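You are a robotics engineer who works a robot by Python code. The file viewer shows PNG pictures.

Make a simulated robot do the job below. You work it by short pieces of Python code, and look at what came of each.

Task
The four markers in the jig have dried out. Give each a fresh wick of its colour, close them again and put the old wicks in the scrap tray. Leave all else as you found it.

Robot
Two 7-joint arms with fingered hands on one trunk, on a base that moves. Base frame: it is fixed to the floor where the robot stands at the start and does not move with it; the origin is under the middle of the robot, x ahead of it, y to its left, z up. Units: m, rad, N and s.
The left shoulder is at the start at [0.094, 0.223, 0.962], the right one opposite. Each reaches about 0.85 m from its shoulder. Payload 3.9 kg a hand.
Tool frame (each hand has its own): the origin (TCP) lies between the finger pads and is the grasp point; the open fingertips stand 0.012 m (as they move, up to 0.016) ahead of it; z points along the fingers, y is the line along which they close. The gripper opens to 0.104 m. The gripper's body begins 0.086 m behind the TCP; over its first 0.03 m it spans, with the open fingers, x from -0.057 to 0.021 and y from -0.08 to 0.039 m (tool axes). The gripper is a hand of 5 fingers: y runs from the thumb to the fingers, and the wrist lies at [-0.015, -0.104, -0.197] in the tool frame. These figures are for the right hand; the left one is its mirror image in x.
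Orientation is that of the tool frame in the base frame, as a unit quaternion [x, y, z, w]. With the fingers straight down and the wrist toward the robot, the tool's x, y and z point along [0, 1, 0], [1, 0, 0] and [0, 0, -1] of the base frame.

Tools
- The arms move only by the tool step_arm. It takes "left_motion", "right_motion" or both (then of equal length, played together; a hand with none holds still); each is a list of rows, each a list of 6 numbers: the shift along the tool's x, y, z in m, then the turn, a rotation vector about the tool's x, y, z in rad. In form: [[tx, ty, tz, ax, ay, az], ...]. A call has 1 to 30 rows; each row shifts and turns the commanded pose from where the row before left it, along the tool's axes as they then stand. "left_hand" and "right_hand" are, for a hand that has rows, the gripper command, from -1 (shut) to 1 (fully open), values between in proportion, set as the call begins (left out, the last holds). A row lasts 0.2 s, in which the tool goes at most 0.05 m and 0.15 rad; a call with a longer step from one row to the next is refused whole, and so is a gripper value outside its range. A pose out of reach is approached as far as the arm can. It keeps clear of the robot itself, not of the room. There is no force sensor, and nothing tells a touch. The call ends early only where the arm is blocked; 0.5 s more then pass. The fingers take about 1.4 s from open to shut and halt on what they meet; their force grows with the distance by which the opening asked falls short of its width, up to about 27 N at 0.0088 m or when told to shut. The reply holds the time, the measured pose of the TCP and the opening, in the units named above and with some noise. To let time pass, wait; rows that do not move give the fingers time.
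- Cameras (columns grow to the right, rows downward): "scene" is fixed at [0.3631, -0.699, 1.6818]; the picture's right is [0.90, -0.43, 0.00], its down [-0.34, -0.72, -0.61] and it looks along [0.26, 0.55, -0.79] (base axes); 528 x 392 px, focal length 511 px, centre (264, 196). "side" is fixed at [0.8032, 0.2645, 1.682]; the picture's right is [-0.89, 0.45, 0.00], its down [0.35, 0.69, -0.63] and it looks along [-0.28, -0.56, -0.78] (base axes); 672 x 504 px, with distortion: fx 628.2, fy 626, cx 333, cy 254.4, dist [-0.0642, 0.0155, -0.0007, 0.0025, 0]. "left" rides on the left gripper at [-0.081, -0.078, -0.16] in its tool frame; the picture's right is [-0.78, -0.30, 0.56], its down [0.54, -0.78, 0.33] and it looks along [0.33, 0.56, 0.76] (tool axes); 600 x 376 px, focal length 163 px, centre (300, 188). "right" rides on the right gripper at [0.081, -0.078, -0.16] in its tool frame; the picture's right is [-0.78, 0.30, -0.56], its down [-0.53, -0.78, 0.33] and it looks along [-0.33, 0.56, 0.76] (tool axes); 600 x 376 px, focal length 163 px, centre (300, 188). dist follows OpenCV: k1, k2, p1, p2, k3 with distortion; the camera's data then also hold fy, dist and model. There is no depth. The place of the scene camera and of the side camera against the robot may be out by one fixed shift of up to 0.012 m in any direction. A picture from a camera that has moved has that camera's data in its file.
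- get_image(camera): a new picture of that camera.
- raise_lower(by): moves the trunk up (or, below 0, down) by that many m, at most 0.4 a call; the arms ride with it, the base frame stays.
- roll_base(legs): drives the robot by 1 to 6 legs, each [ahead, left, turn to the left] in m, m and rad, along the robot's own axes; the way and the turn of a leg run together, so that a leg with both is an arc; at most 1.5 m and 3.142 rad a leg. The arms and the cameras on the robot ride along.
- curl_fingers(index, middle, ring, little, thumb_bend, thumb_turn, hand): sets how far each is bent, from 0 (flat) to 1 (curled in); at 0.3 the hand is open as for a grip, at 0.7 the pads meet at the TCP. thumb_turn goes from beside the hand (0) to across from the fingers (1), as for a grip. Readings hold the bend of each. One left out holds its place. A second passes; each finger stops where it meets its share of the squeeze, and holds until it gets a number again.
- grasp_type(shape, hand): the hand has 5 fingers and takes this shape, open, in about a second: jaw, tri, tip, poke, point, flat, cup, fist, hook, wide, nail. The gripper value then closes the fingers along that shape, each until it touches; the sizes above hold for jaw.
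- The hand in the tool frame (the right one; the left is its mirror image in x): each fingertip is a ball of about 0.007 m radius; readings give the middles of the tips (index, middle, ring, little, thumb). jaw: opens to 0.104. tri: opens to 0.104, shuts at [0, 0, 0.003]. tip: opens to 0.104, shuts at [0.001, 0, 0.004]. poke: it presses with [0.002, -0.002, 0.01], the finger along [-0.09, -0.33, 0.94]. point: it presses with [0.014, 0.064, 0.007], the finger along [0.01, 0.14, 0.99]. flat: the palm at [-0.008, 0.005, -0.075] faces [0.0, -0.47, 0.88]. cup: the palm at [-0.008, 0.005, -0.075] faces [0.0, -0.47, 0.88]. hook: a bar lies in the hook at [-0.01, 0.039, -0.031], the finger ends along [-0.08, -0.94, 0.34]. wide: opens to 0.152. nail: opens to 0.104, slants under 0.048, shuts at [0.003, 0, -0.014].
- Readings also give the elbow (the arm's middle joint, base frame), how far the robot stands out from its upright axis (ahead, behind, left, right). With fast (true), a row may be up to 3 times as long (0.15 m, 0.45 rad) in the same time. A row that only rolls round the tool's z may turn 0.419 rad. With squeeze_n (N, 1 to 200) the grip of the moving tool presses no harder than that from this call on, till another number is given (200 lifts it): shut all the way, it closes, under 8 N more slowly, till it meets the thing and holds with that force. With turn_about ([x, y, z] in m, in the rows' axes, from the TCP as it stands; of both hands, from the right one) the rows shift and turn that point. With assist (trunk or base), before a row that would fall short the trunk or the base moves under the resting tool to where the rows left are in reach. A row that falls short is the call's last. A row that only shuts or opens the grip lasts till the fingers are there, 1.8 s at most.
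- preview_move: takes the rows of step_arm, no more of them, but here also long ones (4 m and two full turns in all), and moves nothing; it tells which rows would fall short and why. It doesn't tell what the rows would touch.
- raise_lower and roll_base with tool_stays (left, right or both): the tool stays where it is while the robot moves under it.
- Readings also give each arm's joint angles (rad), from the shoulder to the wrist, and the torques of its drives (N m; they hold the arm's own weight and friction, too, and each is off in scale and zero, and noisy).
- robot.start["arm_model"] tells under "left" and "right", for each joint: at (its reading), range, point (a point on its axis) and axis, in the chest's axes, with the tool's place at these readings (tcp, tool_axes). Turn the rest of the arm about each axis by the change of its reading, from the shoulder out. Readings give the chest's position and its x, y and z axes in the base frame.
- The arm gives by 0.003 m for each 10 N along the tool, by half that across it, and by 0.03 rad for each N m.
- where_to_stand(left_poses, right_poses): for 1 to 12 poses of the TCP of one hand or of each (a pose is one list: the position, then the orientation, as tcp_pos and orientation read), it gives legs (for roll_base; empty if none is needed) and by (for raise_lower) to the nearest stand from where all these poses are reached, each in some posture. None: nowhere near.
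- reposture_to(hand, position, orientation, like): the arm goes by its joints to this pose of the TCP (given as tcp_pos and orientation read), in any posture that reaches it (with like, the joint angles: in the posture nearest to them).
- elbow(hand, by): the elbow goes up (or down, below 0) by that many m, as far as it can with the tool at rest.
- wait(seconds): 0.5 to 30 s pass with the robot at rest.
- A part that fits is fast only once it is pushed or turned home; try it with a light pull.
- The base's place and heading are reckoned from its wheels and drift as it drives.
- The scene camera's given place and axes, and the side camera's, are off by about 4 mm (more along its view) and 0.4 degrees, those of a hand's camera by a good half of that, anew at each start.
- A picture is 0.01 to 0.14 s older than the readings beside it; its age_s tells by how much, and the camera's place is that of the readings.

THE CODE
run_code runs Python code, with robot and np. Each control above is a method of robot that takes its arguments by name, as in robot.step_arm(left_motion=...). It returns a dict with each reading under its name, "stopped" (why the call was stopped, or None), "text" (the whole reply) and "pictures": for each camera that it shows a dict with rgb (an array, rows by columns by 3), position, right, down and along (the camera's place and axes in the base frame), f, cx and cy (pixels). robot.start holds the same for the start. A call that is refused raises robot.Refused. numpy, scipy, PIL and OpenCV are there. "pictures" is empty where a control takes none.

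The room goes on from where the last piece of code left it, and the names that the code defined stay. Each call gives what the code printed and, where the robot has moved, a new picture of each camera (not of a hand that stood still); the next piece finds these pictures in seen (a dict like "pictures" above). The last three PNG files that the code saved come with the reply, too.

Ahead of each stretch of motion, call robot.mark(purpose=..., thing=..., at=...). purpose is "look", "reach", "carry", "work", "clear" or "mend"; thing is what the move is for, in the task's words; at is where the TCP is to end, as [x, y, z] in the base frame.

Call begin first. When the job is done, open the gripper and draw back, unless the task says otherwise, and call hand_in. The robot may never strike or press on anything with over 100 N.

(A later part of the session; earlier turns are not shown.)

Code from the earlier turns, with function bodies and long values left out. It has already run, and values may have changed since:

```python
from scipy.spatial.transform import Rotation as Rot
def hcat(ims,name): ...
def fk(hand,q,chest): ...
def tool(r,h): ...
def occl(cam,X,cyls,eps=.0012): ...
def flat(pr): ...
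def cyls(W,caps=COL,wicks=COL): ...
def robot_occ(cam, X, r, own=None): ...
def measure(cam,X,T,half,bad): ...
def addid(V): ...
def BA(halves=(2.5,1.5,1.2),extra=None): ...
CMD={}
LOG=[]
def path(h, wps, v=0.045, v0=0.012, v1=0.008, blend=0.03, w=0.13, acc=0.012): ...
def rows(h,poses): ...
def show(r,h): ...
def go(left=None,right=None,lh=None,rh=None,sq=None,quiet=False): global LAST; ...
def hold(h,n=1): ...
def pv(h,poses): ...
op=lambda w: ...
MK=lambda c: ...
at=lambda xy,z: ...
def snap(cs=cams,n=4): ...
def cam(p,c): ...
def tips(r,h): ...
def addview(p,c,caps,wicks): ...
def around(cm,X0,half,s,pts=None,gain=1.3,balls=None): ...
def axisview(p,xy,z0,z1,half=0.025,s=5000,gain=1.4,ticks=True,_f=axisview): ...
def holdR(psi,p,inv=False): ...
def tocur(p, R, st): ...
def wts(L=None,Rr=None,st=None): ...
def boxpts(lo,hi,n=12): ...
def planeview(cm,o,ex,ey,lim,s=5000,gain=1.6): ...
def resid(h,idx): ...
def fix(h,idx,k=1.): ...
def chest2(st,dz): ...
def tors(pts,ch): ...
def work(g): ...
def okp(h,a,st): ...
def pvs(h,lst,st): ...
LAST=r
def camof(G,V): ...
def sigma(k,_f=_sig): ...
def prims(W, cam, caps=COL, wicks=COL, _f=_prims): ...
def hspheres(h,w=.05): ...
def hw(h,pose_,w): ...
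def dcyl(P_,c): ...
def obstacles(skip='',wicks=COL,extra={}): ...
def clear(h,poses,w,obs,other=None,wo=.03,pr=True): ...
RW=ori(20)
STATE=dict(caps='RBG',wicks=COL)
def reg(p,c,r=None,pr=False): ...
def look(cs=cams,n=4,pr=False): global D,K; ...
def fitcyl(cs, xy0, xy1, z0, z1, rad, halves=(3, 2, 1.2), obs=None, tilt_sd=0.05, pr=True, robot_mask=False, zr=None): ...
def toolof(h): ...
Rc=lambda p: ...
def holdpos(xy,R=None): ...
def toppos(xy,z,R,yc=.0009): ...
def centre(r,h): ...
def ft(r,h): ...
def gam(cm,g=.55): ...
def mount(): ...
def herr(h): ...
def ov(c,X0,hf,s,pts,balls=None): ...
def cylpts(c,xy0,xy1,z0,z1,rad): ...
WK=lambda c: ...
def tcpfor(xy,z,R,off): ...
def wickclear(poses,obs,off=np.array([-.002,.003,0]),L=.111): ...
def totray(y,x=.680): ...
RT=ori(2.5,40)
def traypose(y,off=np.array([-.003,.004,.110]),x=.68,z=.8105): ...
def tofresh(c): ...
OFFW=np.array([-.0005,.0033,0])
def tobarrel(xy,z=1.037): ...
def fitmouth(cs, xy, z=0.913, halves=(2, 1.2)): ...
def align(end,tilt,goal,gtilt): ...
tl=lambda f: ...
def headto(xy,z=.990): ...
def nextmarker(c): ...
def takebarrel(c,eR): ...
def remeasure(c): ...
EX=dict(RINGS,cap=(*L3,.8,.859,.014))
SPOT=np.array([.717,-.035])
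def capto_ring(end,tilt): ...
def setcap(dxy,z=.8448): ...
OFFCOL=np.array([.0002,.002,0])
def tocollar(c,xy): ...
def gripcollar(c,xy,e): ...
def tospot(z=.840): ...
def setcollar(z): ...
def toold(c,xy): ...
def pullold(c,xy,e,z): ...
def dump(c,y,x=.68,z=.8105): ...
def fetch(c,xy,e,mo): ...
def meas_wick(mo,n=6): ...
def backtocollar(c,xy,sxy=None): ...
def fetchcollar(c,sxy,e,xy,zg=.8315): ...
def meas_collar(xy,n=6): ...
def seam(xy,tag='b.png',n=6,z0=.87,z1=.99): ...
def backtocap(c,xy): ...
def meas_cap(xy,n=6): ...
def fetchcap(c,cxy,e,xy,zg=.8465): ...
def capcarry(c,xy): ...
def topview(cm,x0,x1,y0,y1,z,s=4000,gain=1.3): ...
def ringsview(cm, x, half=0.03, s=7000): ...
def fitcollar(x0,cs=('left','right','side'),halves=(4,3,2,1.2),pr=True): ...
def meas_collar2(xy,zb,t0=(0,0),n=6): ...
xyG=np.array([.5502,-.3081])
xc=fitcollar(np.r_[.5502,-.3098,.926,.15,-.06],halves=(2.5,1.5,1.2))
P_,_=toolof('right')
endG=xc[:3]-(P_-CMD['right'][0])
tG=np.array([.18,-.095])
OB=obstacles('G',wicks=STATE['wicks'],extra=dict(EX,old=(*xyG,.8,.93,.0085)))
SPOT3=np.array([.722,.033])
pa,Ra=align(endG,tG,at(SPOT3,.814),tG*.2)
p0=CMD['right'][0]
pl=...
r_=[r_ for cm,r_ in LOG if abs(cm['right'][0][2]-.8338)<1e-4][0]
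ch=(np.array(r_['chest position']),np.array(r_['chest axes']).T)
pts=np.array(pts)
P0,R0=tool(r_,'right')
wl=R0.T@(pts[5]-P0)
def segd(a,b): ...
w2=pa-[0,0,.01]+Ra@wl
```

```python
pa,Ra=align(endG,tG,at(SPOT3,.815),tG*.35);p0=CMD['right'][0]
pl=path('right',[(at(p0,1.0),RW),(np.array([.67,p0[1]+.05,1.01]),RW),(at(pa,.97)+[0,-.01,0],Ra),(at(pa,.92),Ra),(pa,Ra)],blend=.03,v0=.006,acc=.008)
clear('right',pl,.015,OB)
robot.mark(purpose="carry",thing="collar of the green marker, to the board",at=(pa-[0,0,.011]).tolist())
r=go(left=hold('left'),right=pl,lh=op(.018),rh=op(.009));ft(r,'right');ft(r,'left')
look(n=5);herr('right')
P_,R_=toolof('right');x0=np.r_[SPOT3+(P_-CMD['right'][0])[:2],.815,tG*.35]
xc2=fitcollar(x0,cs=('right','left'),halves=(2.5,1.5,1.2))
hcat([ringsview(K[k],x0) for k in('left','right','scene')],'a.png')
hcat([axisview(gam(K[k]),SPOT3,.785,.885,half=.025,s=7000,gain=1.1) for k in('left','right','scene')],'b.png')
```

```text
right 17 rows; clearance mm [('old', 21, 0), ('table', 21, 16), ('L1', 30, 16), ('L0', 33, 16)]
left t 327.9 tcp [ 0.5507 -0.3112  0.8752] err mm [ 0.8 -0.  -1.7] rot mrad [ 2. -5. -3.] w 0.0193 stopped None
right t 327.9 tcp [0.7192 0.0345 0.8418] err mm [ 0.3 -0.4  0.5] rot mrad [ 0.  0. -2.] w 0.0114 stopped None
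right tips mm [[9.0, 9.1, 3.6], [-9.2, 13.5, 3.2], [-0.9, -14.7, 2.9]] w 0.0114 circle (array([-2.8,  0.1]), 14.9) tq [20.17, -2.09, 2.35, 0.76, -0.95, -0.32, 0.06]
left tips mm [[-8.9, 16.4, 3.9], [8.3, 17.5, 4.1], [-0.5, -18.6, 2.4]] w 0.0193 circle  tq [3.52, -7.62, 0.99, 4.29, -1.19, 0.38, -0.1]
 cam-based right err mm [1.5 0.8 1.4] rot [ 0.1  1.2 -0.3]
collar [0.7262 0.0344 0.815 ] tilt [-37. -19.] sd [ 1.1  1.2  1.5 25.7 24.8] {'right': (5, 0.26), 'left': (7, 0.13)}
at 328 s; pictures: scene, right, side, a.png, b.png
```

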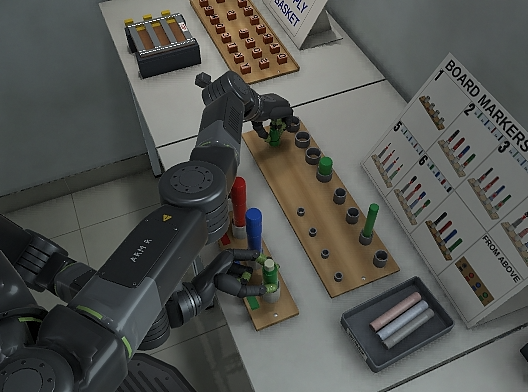

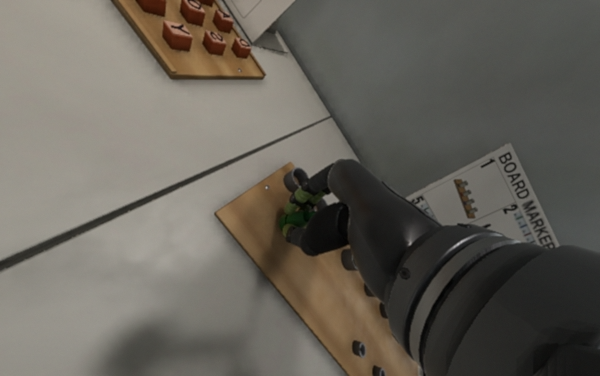

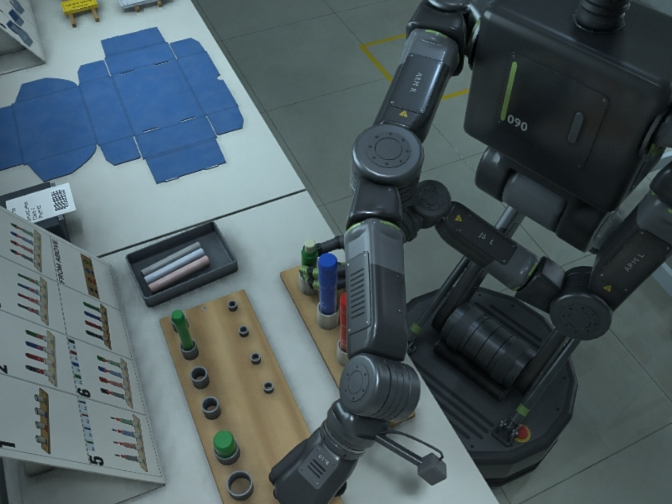

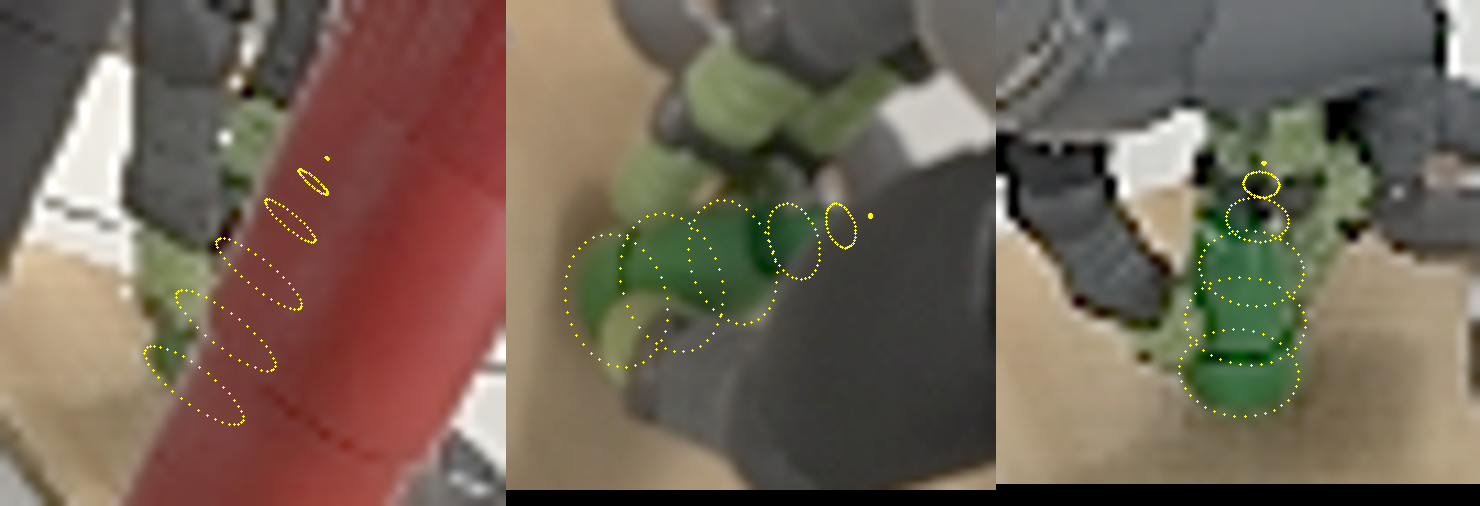

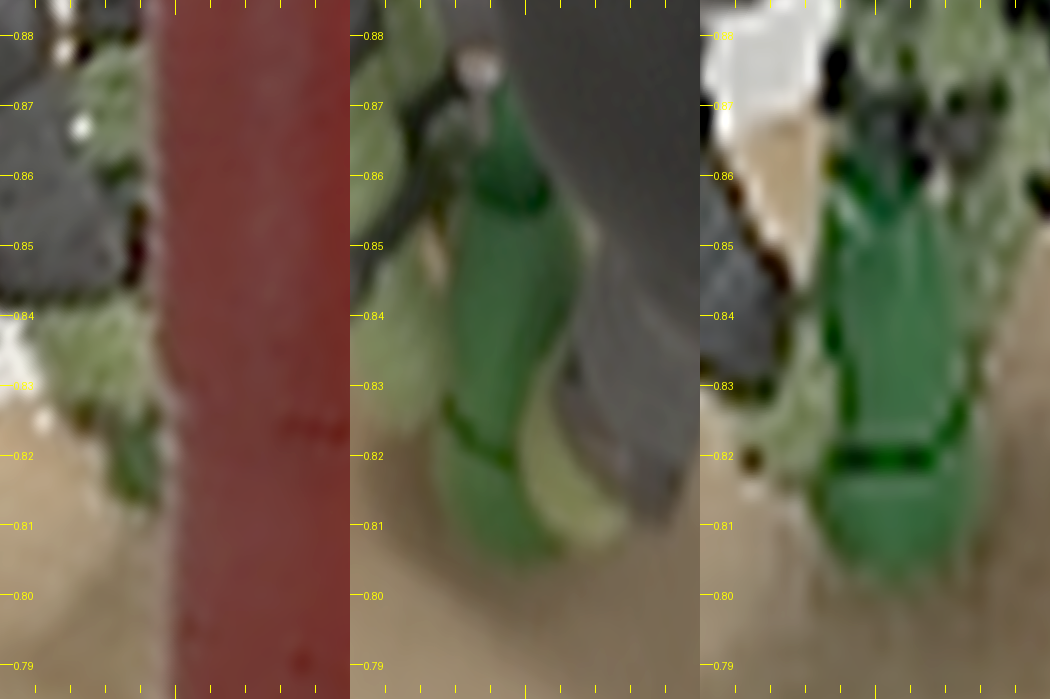

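```python
hcat([axisview(gam(K['left']),MK('K'),.90,1.10,half=.12,s=3000,gain=1.3),around(gam(K['right']),[*MK('K'),.97],90,3)],'a.png')
r_=LAST;ch=(np.array(r_['chest position']),np.array(r_['chest axes']).T)
_,_,pts=fk('right',r_['right_joint angles'],ch);pts=np.array(pts);print(pts.round(3),segd(pts[3],pts[5]))
```

```text
[[ 0.185 -0.406  1.145]
 [ 0.207 -0.472  1.145]
 [ 0.284 -0.413  1.129]
 [ 0.451 -0.259  1.089]
 [ 0.511 -0.183  1.071]
 [ 0.602 -0.003  1.032]
 [ 0.638  0.006  0.992]] {'K': 0.074, 'R': 0.092, 'B': 0.119, 'G': 0.15}
at 328 s; pictures: a.png
```

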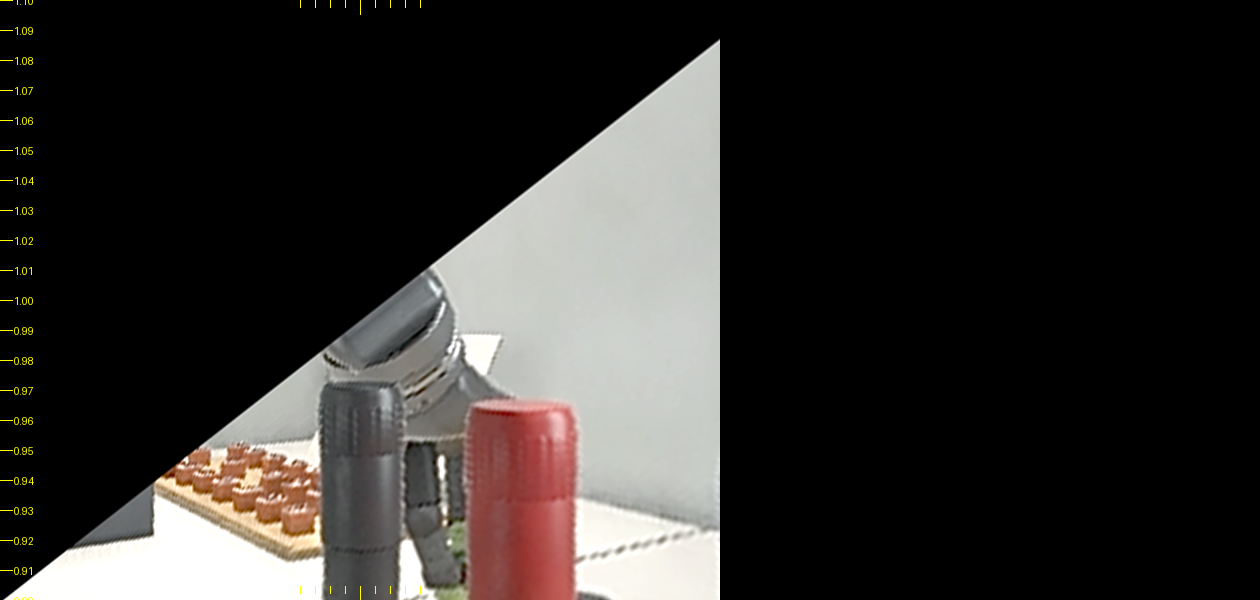

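```python
setcollar(.8287)
look(n=4);herr('right')
hcat([axisview(gam(K[k]),SPOT3,.785,.885,half=.025,s=7000,gain=1.1) for k in('left','right','scene')],'b.png')
```

```text
right t 329.5 tcp [0.7196 0.0357 0.8313] err mm [0.7 0.8 2.6] rot mrad [ 2. -1. -1.] w 0.012 stopped None
right tips mm [[9.0, 9.1, 3.6], [-9.2, 13.5, 3.2], [1.0, -15.1, 1.9]] w 0.012 circle (array([-2.9, -0.4]), 15.2) tq [16.88, -3.37, 2.17, 0.55, -0.4, -0.21, -0.07]
 cam-based right err mm [1.  0.9 1.7] rot [ 3.5 -1.1 -0.4]
at 329 s; pictures: scene, right, side, b.png
```

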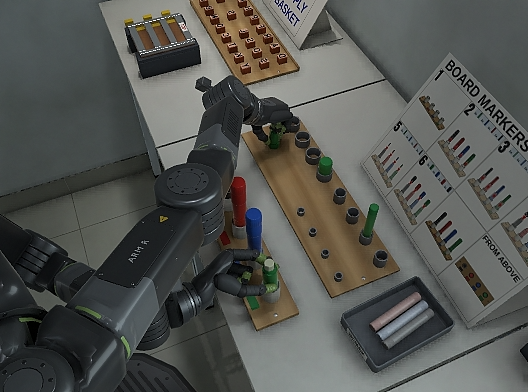

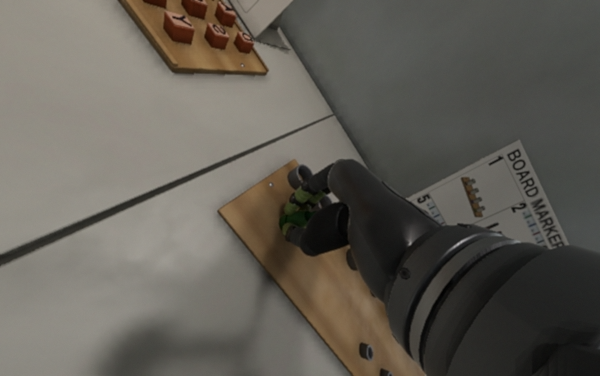

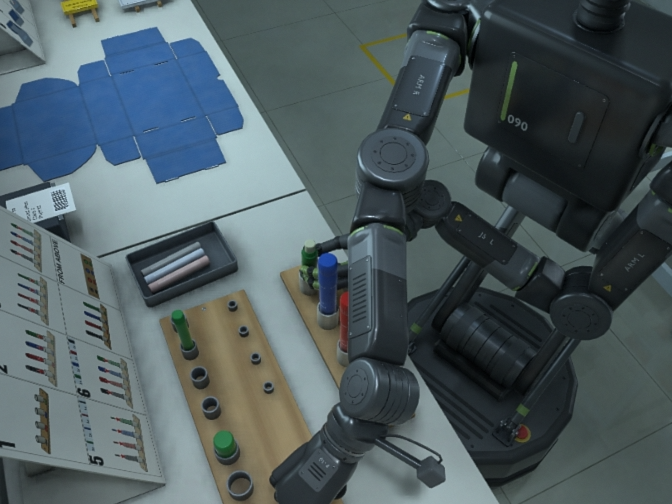

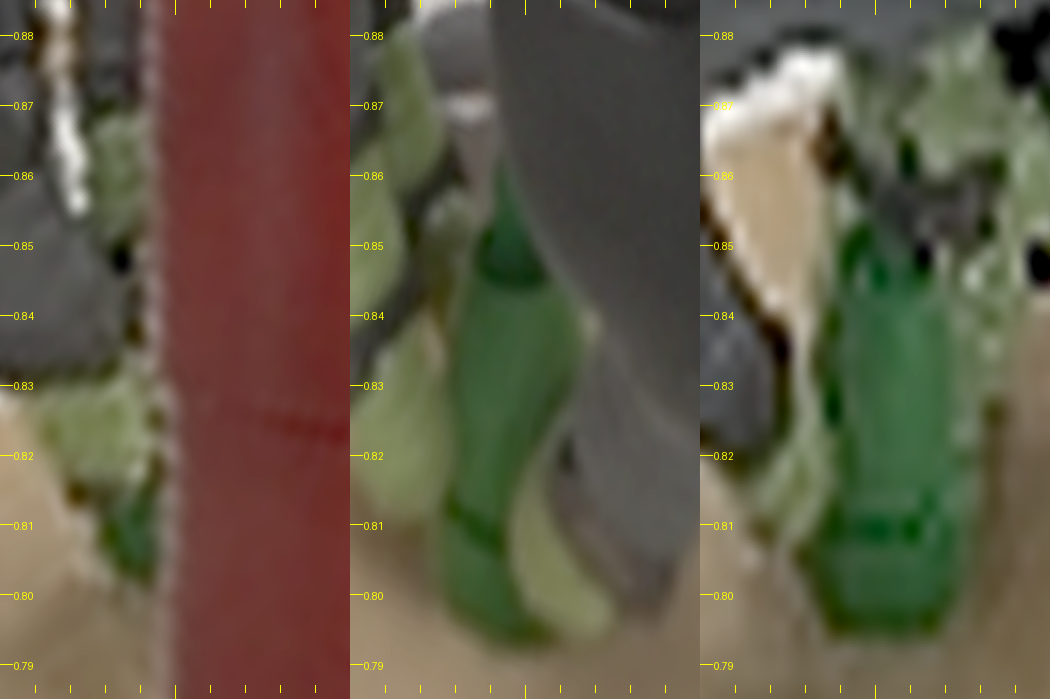

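```python
xy=xyG+[.0003,-.0004];p0=CMD['right'][0];pt=tcpfor(xy,.950,RW,OFFW)
pl=path('right',[(at(p0,.90),None),(at(p0,.975),RW),(np.array([.66,pt[1]+.04,1.0]),RW),(at(pt,.995),RW),(pt,RW)],blend=.03,v0=.008)
o=clear('right',pl,.034,obstacles('G',wicks=STATE['wicks'],extra=dict(EX,old=(*xy,.8,.931,.0125))))
assert o[0][1]>5
robot.mark(purpose="clear",thing="collar of the green marker",at=at(p0,.90).tolist())
r=go(right=hold('right'),rh=op(.034))
robot.mark(purpose="reach",thing="old wick of the green marker",at=at(pt,.927).tolist())
r=go(right=pl)
look(n=6);eR=herr('right');herr('left')
bx=fitcyl(['left','right','side'],xy,xy,.882,.901,.0123,tilt_sd=.015)
wx=fitcyl(['left','right'],bx(.92),bx(.92),.918,.927,.0081,tilt_sd=.01,halves=(2,1.2))
hcat([axisview(gam(K[k]),xy,.87,.97,half=.025,s=7000,gain=1.1) for k in('left','right','side')]+[axisview(gam(K[k]),SPOT3,.785,.885,half=.025,s=7000,gain=1.1) for k in('scene','right')],'b.png')
```

```text
right 16 rows; clearance mm [('old', 10, 15), ('table', 22, 0), ('L1', 26, 0), ('L0', 28, 0)]
right t 331.0 tcp [0.7186 0.0353 0.8305] err mm [-0.3  0.4  1.8] rot mrad [ 0.  0. -2.] w 0.0365 stopped None
right t 335.6 tcp [ 0.546  -0.3076  0.9507] err mm [-1.2  1.6  0.7] rot mrad [ 2. -1. -1.] w 0.0352 stopped None
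 cam-based right err mm [ 0.   0.6 -0.1] rot [ 1.1 -1.3 -1.3]
 cam-based left err mm [ 1.9  0.7 -0.5] rot [ 2.9 -4.9 -1. ]
axis z0.882 [ 0.551  -0.3087] z0.901 [ 0.5509 -0.3085] r 0.0122 tilt mrad [-5. 13.] sd [0.2 0.2 0.3 0.2] {'left': (24, 0.39), 'right': (10, 0.66), 'side': (24, 0.11)}
axis z0.918 [ 0.5528 -0.3095] z0.927 [ 0.5528 -0.3095] r 0.0083 tilt mrad [-1. -1.] sd [0.5 0.2 0.5 0.2] {'left': (11, 0.05), 'right': (23, 0.14)}
at 336 s; pictures: scene, right, side, b.png
```

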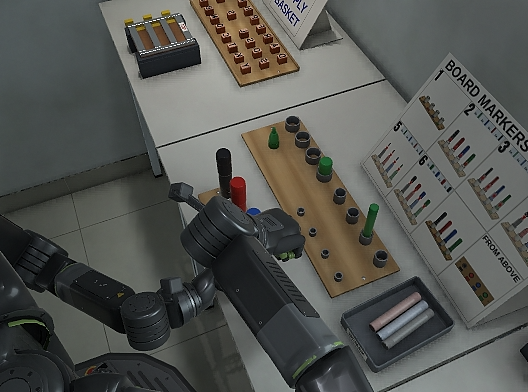

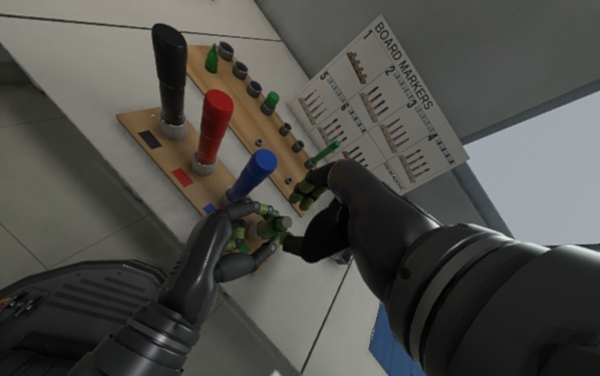

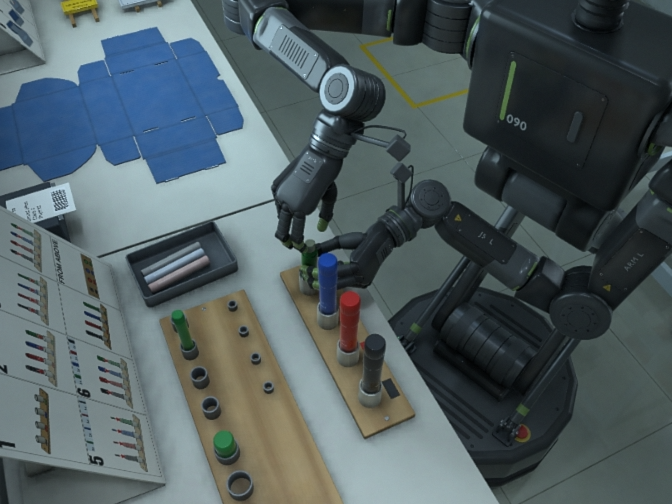

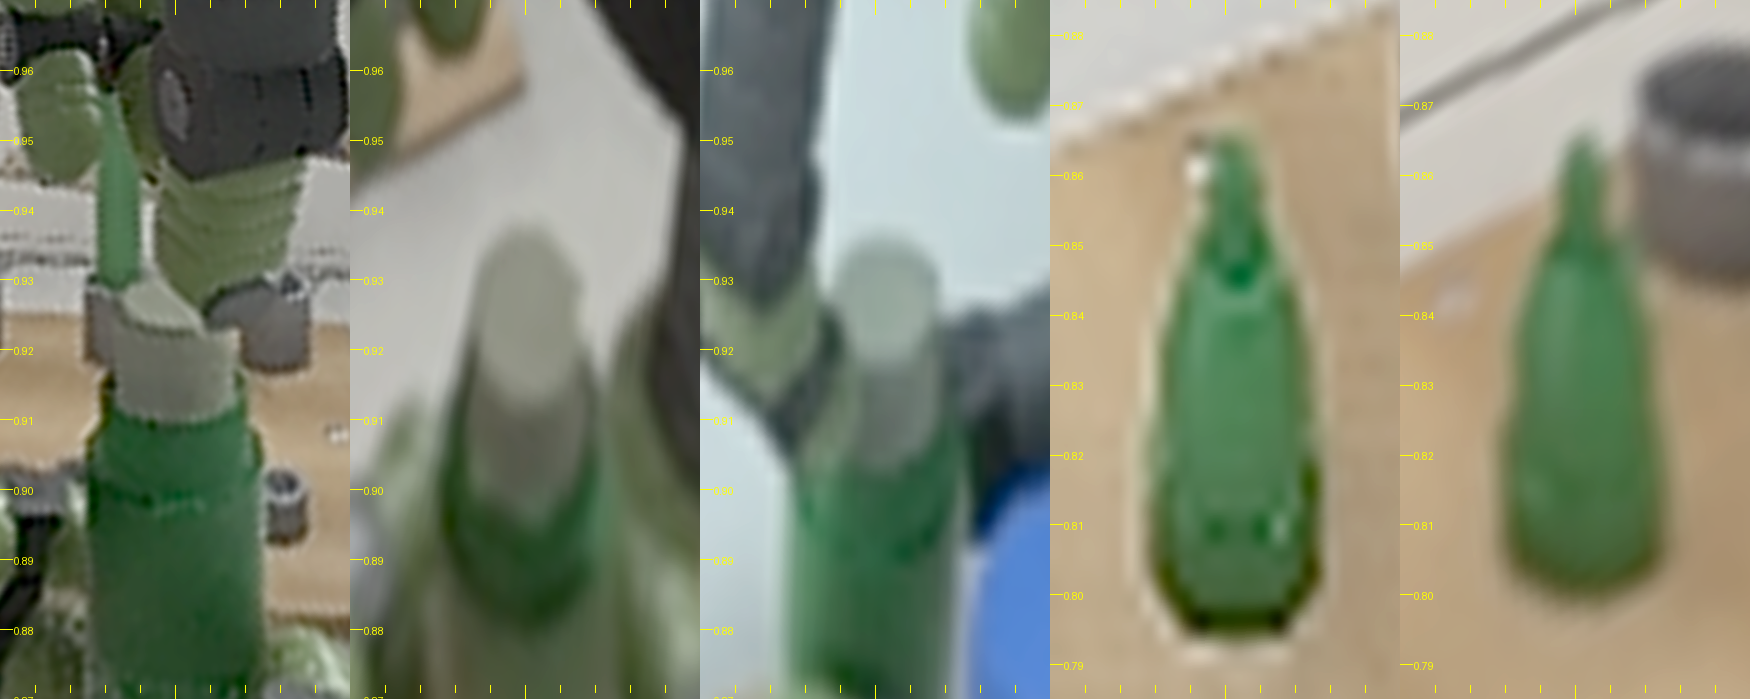

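```python
cS=fitcyl(['scene','right'],SPOT3,SPOT3,.806,.819,.0124,tilt_sd=.003)
cS2=fitcyl(['scene','right'],SPOT3,SPOT3,.822,.834,.0108,tilt_sd=.003)
offE,mo=pullold('G',np.array([.5507,-.3085]),eR*[.5,1,0],.9256)
```

```text
axis z0.806 [0.7232 0.0325] z0.819 [0.7232 0.0325] r 0.0123 tilt mrad [0. 0.] sd [0.6 0.9 0.6 0.9] {'scene': (24, 0.07), 'right': (24, 0.08)}
axis z0.822 [0.7239 0.0333] z0.834 [0.7239 0.0333] r 0.0109 tilt mrad [0. 0.] sd [0.7 0.9 0.7 0.9] {'scene': (24, 0.13), 'right': (24, 0.31)}
right t 336.7 tcp [ 0.5469 -0.31    0.9265] err mm [-0.5 -0.2  0.9] rot mrad [ 0.  0. -1.] w 0.0352 stopped None
right t 338.1 tcp [ 0.5472 -0.3098  0.9266] err mm [-0.2 -0.   1. ] rot mrad [ 2. -1. -1.] w 0.0132 stopped None
right tips mm [[8.8, 11.6, 3.2], [-8.4, 13.1, 4.4], [-0.4, -12.4, 2.3]] w 0.0132 circle (array([-0.7,  1.5]), 13.9) tq [11.24, -0.47, 5.18, 1.34, -0.84, -0.12, -0.01]
right t 340.4 tcp [ 0.547  -0.3088  1.0465] err mm [-0.4  1.   1.5] rot mrad [ 2. -1. -1.] w 0.0116 stopped None
right tips mm [[8.8, 10.9, 4.0], [-8.8, 12.6, 4.6], [-0.4, -12.4, 2.3]] w 0.0116 circle (array([-1. ,  1.3]), 13.7) tq [11.52, -2.76, 5.36, -0.4, -1.13, -0.24, 0.0]
 cam-based right err mm [0.6 0.6 1.3] rot [ 1.7 -0.6 -1.7]
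axis z0.945 [ 0.5511 -0.314 ] z1.015 [ 0.5502 -0.3097] r 0.0078 tilt mrad [-13.  62.] sd [0.3 0.2 0.6 0.2] {'left': (22, 0.25), 'right': (24, 0.05), 'side': (24, 0.33)}
mouth [ 0.5504 -0.3087  0.9155] tilt mrad [-16.  -3.] sd [ 0.3  0.2  0.2 13.1  9. ] {'left': (41, 0.28), 'side': (25, 0.17), 'right': (5, 0.5)}
end in tool [-0.0062  0.001   0.11  ]
at 340 s; pictures: scene, right, side, b.png
```

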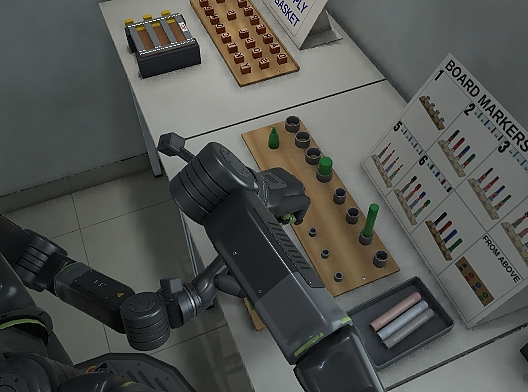

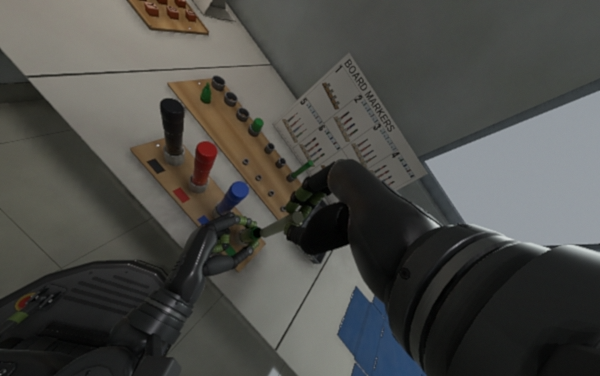

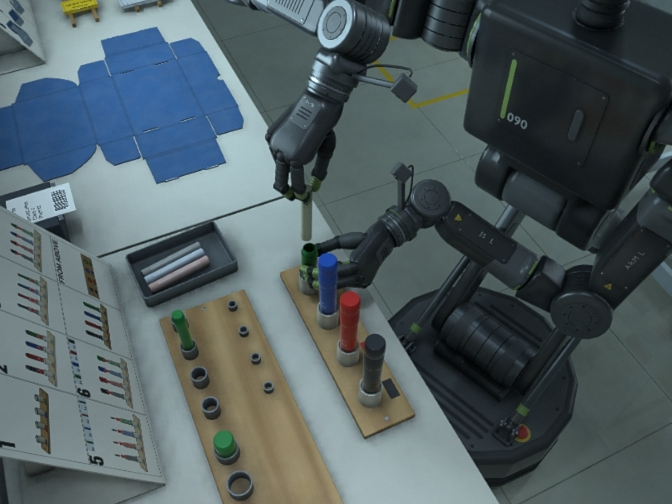

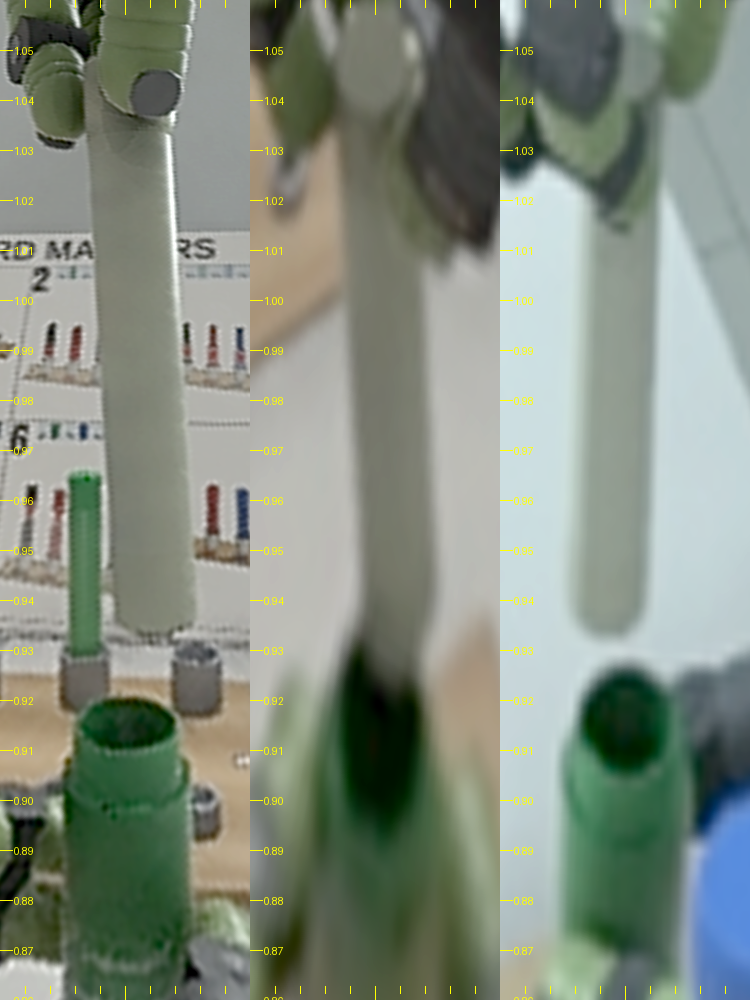

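```python
topview(gam(K['side'],.7),.62,.85,-.54,-.37,.809,gain=1.1).save('a.png')
topview(gam(K['scene'],.7),.62,.85,-.54,-.37,.809,gain=1.1).save('b.png')
```

```text
at 340 s; pictures: a.png, b.png
```

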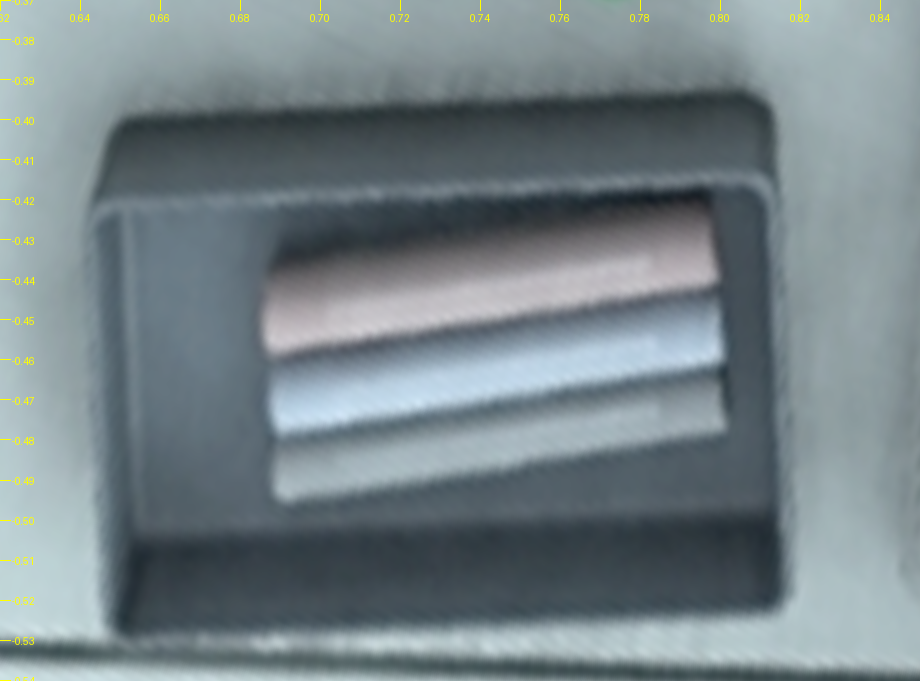

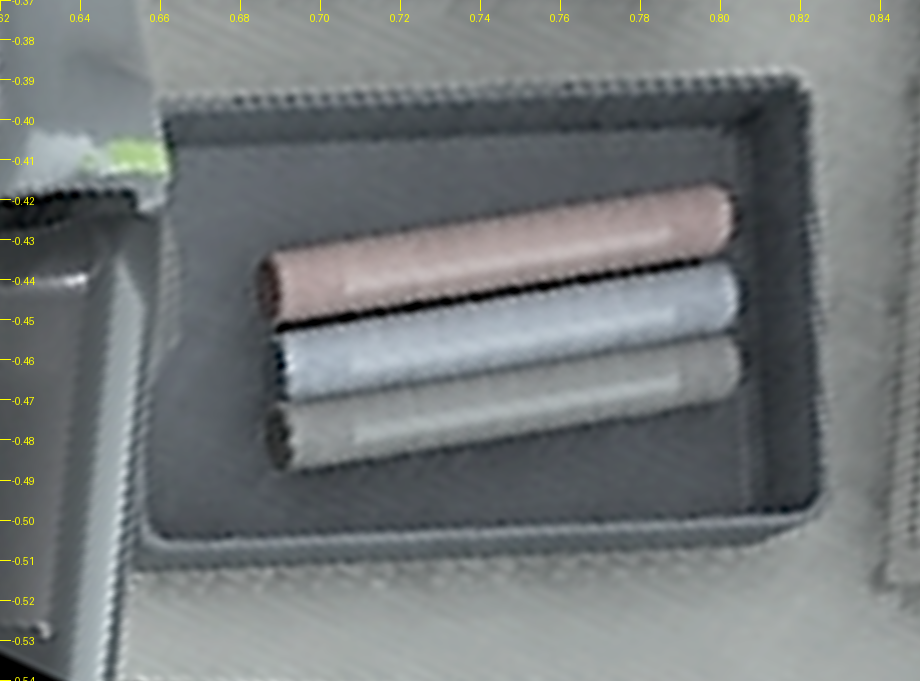

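```python
RT0=RT.copy();RT=Rot.from_rotvec([0,0,-.06]).as_matrix()@RT0
wx,eR=dump('G',-.4945,x=.678)
```

```text
right 14 rows; clearance mm [('table', 69, 13), ('markerB', 84, 0), ('old', 117, 0), ('hand', 138, 0)]
  wick clearance [('old', 16, 0), ('markerB', 60, 0), ('sleeveG', 86, 0)]
right t 343.9 tcp [ 0.7479 -0.4924  0.8941] err mm [-0.1 -0.6 -1.3] rot mrad [5. 5. 1.] w 0.0116 stopped None
right tips mm [[9.3, 11.6, 2.7], [-8.2, 11.6, 4.2], [-0.1, -13.1, 2.1]] w 0.0116 circle (array([0.5, 0.8]), 13.9) tq [17.96, 0.78, 4.8, 1.16, 0.0, -0.13, 0.05]
right t 345.6 tcp [ 0.748  -0.4924  0.8943] err mm [-0.  -0.6 -1.1] rot mrad [ 7.  2. -1.] w 0.0343 stopped None
right 12 rows; clearance mm [('wickG', 14, 11), ('table', 76, 0), ('s2', 123, 11), ('s3', 129, 11)]
right t 349.0 tcp [ 0.7731 -0.2789  0.9349] err mm [ 0.4  1.1 -2.1] rot mrad [ 4. -1. -4.] w 0.0344 stopped None
 cam-based right err mm [ 0.1  0.9 -1. ] rot [ 5.2  0.5 -3.3]
axis z0.850 [ 0.775  -0.2792] z0.910 [ 0.7753 -0.2792] r 0.0079 tilt mrad [ 5. -1.] sd [0.3 0.3 0.3 0.3] {'scene': (0, None), 'side': (18, 0.18), 'left': (24, 0.06), 'right': (17, 0.38)}
model [ 0.776  -0.2794]
at 349 s; pictures: scene, right, side, a.png
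```

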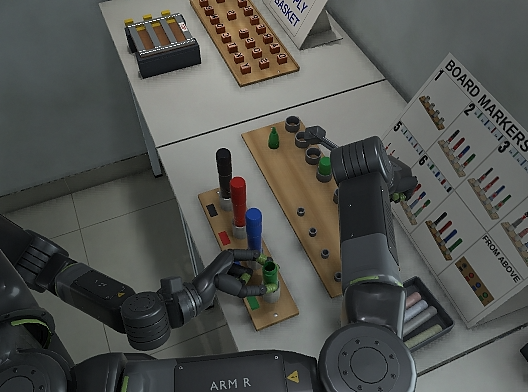

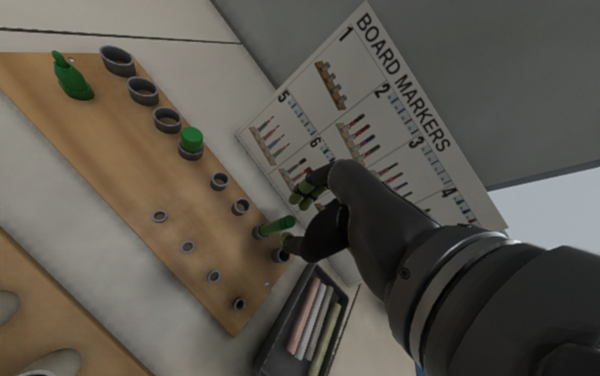

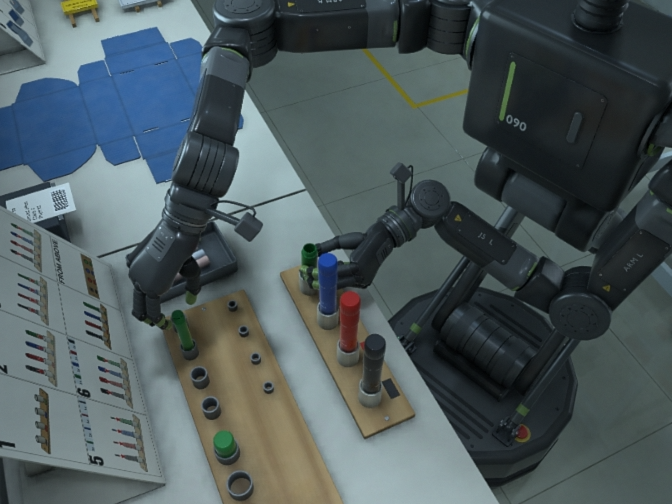

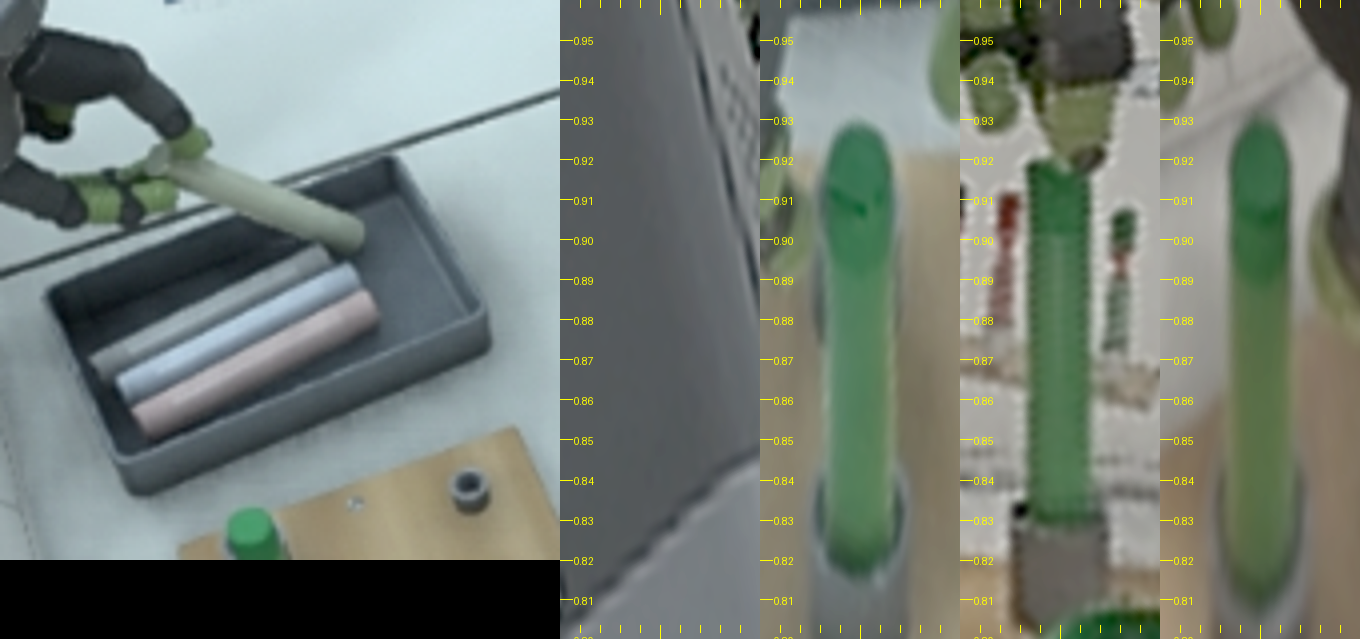

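```python
RT=RT0
mo,wx,ze=fetch('G',np.array([.7755,-.2792]),eR*[1,.6,.5],mo)
```

```text
right t 349.8 tcp [ 0.7718 -0.2807  0.9144] err mm [-0.3 -0.3 -1.9] rot mrad [ 4. -1. -4.] w 0.0344 stopped None
right t 351.2 tcp [ 0.7718 -0.2806  0.9147] err mm [-0.3 -0.2 -1.6] rot mrad [ 4. -1. -4.] w 0.0123 stopped None
right tips mm [[7.7, 9.8, 3.9], [-9.2, 11.5, 4.4], [0.6, -13.4, 1.9]] w 0.0123 circle (array([-1.8,  0. ]), 13.6) tq [17.57, -0.18, 6.73, 0.87, -0.7, -0.51, 0.01]
right 12 rows; clearance mm [('markerB', 73, 11), ('table', 106, 0), ('old', 111, 11), ('s2', 117, 0)]
  wick clearance [('old', 9, 11), ('markerB', 55, 10), ('s2', 73, 0)]
right t 354.9 tcp [ 0.5482 -0.3094  1.0379] err mm [ 1.  -0.   0.4] rot mrad [ 2.  3. -1.] w 0.0095 stopped None
right tips mm [[9.1, 9.2, 3.7], [-9.2, 11.5, 4.4], [-0.5, -14.0, 3.4]] w 0.0095 circle (array([-1.4, -0.1]), 14.0) tq [11.69, -3.14, 5.4, -0.4, -1.09, -0.24, 0.02]
 cam-based right err mm [ 0.7  0.1 -0.2] rot [ 4.   4.6 -2.1]
mouth [ 0.5505 -0.3083  0.9153] tilt mrad [-11.  11.] sd [ 0.3  0.2  0.2 12.7  8.1] {'left': (40, 0.28), 'side': (25, 0.08)}
axis z0.935 [ 0.5486 -0.3105] z1.010 [ 0.5497 -0.3096] r 0.0081 tilt mrad [15. 13.] sd [0.4 0.2 0.5 0.2] {'left': (24, 0.21), 'right': (24, 0.27), 'side': (24, 0.1)}
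end z~0.9273 off mm [-2.1 -2.4]
at 355 s; pictures: scene, right, side, b.png
```

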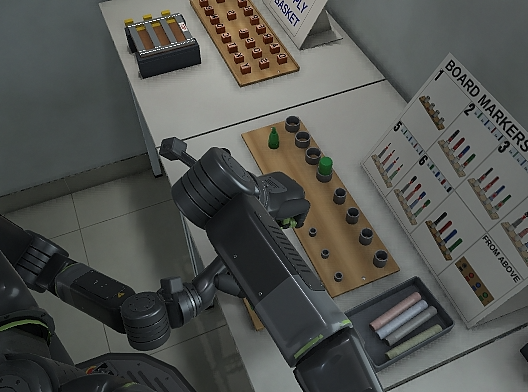

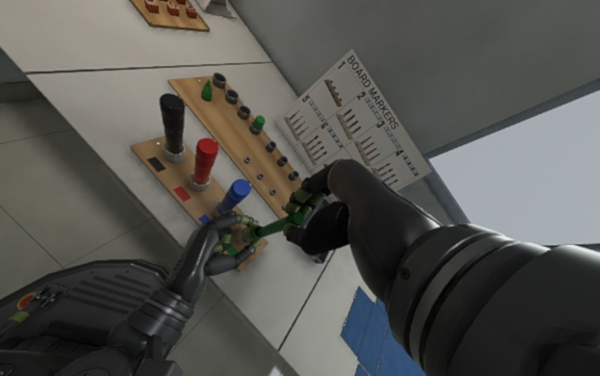

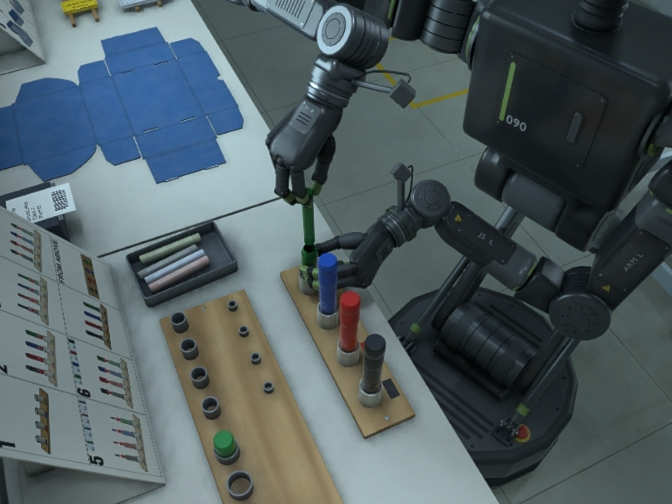

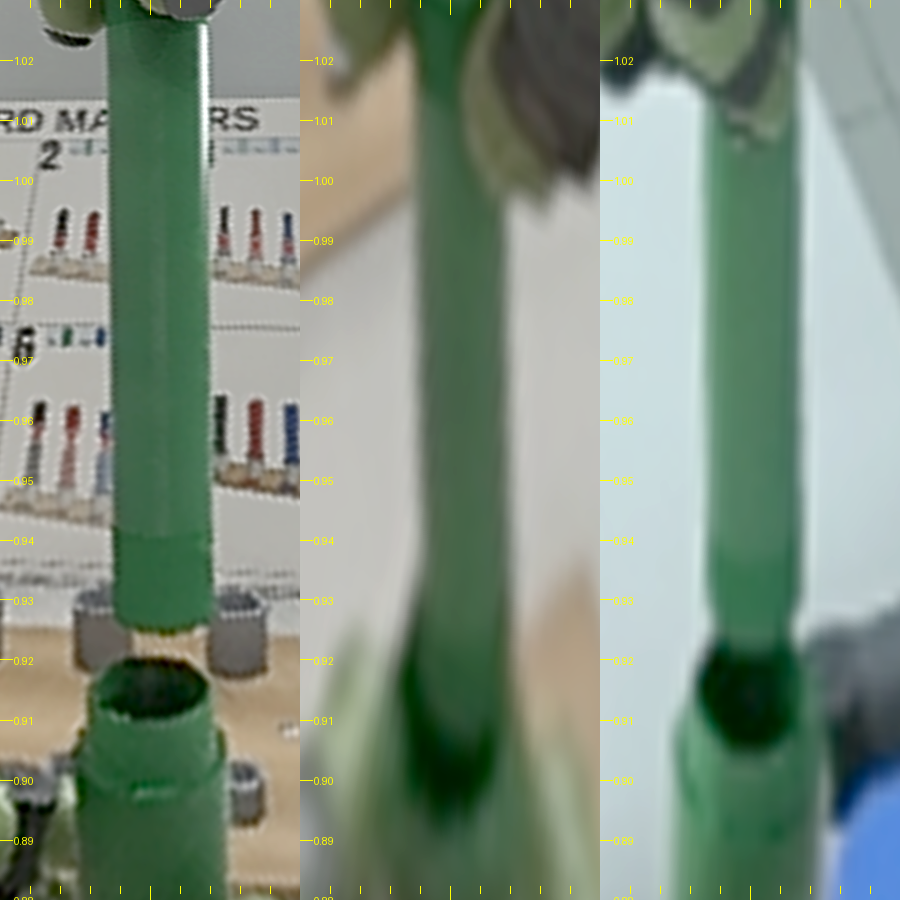

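```python
BT=np.array([-.008,.004])
pa=align(at(wx(ze),ze),tl(wx),at(mo[:2]-[.0003,.0002],mo[2]+.004),BT);print(pa[0],CMD['right'][0])
r=go(right=path('right',[(pa[0]+[0,0,.003],pa[1]),pa],v=.003,v0=.003,v1=.0015,blend=.001,acc=.002));ft(r,'right')
mo,wx,ze=meas_wick(mo)
```

```text
[ 0.5464 -0.3082  1.0295] [ 0.5472 -0.3094  1.0375]
right t 355.9 tcp [ 0.5462 -0.3086  1.0284] err mm [-0.2 -0.4 -1.1] rot mrad [ 1.  6. -4.] w 0.0104 stopped None
right tips mm [[9.1, 9.2, 3.7], [-9.2, 11.5, 4.4], [0.6, -15.2, 3.2]] w 0.0104 circle (array([-1.5, -0.8]), 14.5) tq [11.68, -1.93, 5.29, -0.21, -1.13, -0.26, 0.02]
 cam-based right err mm [ 0.9 -0.   1.1] rot [ 4.   5.9 -1.7]
mouth [ 0.5504 -0.3082  0.915 ] tilt mrad [-16.  11.] sd [ 0.3  0.2  0.2 12.7  8.2] {'left': (36, 0.25), 'side': (25, 0.11), 'right': (4, 0.66)}
axis z0.929 [ 0.549  -0.3082] z1.004 [ 0.5487 -0.3083] r 0.0081 tilt mrad [-4. -1.] sd [0.4 0.2 0.5 0.2] {'left': (23, 0.15), 'right': (24, 0.22), 'side': (24, 0.06)}
end z~0.9206 off mm [-1.4  0. ]
at 356 s; pictures: scene, right, side, b.png
```

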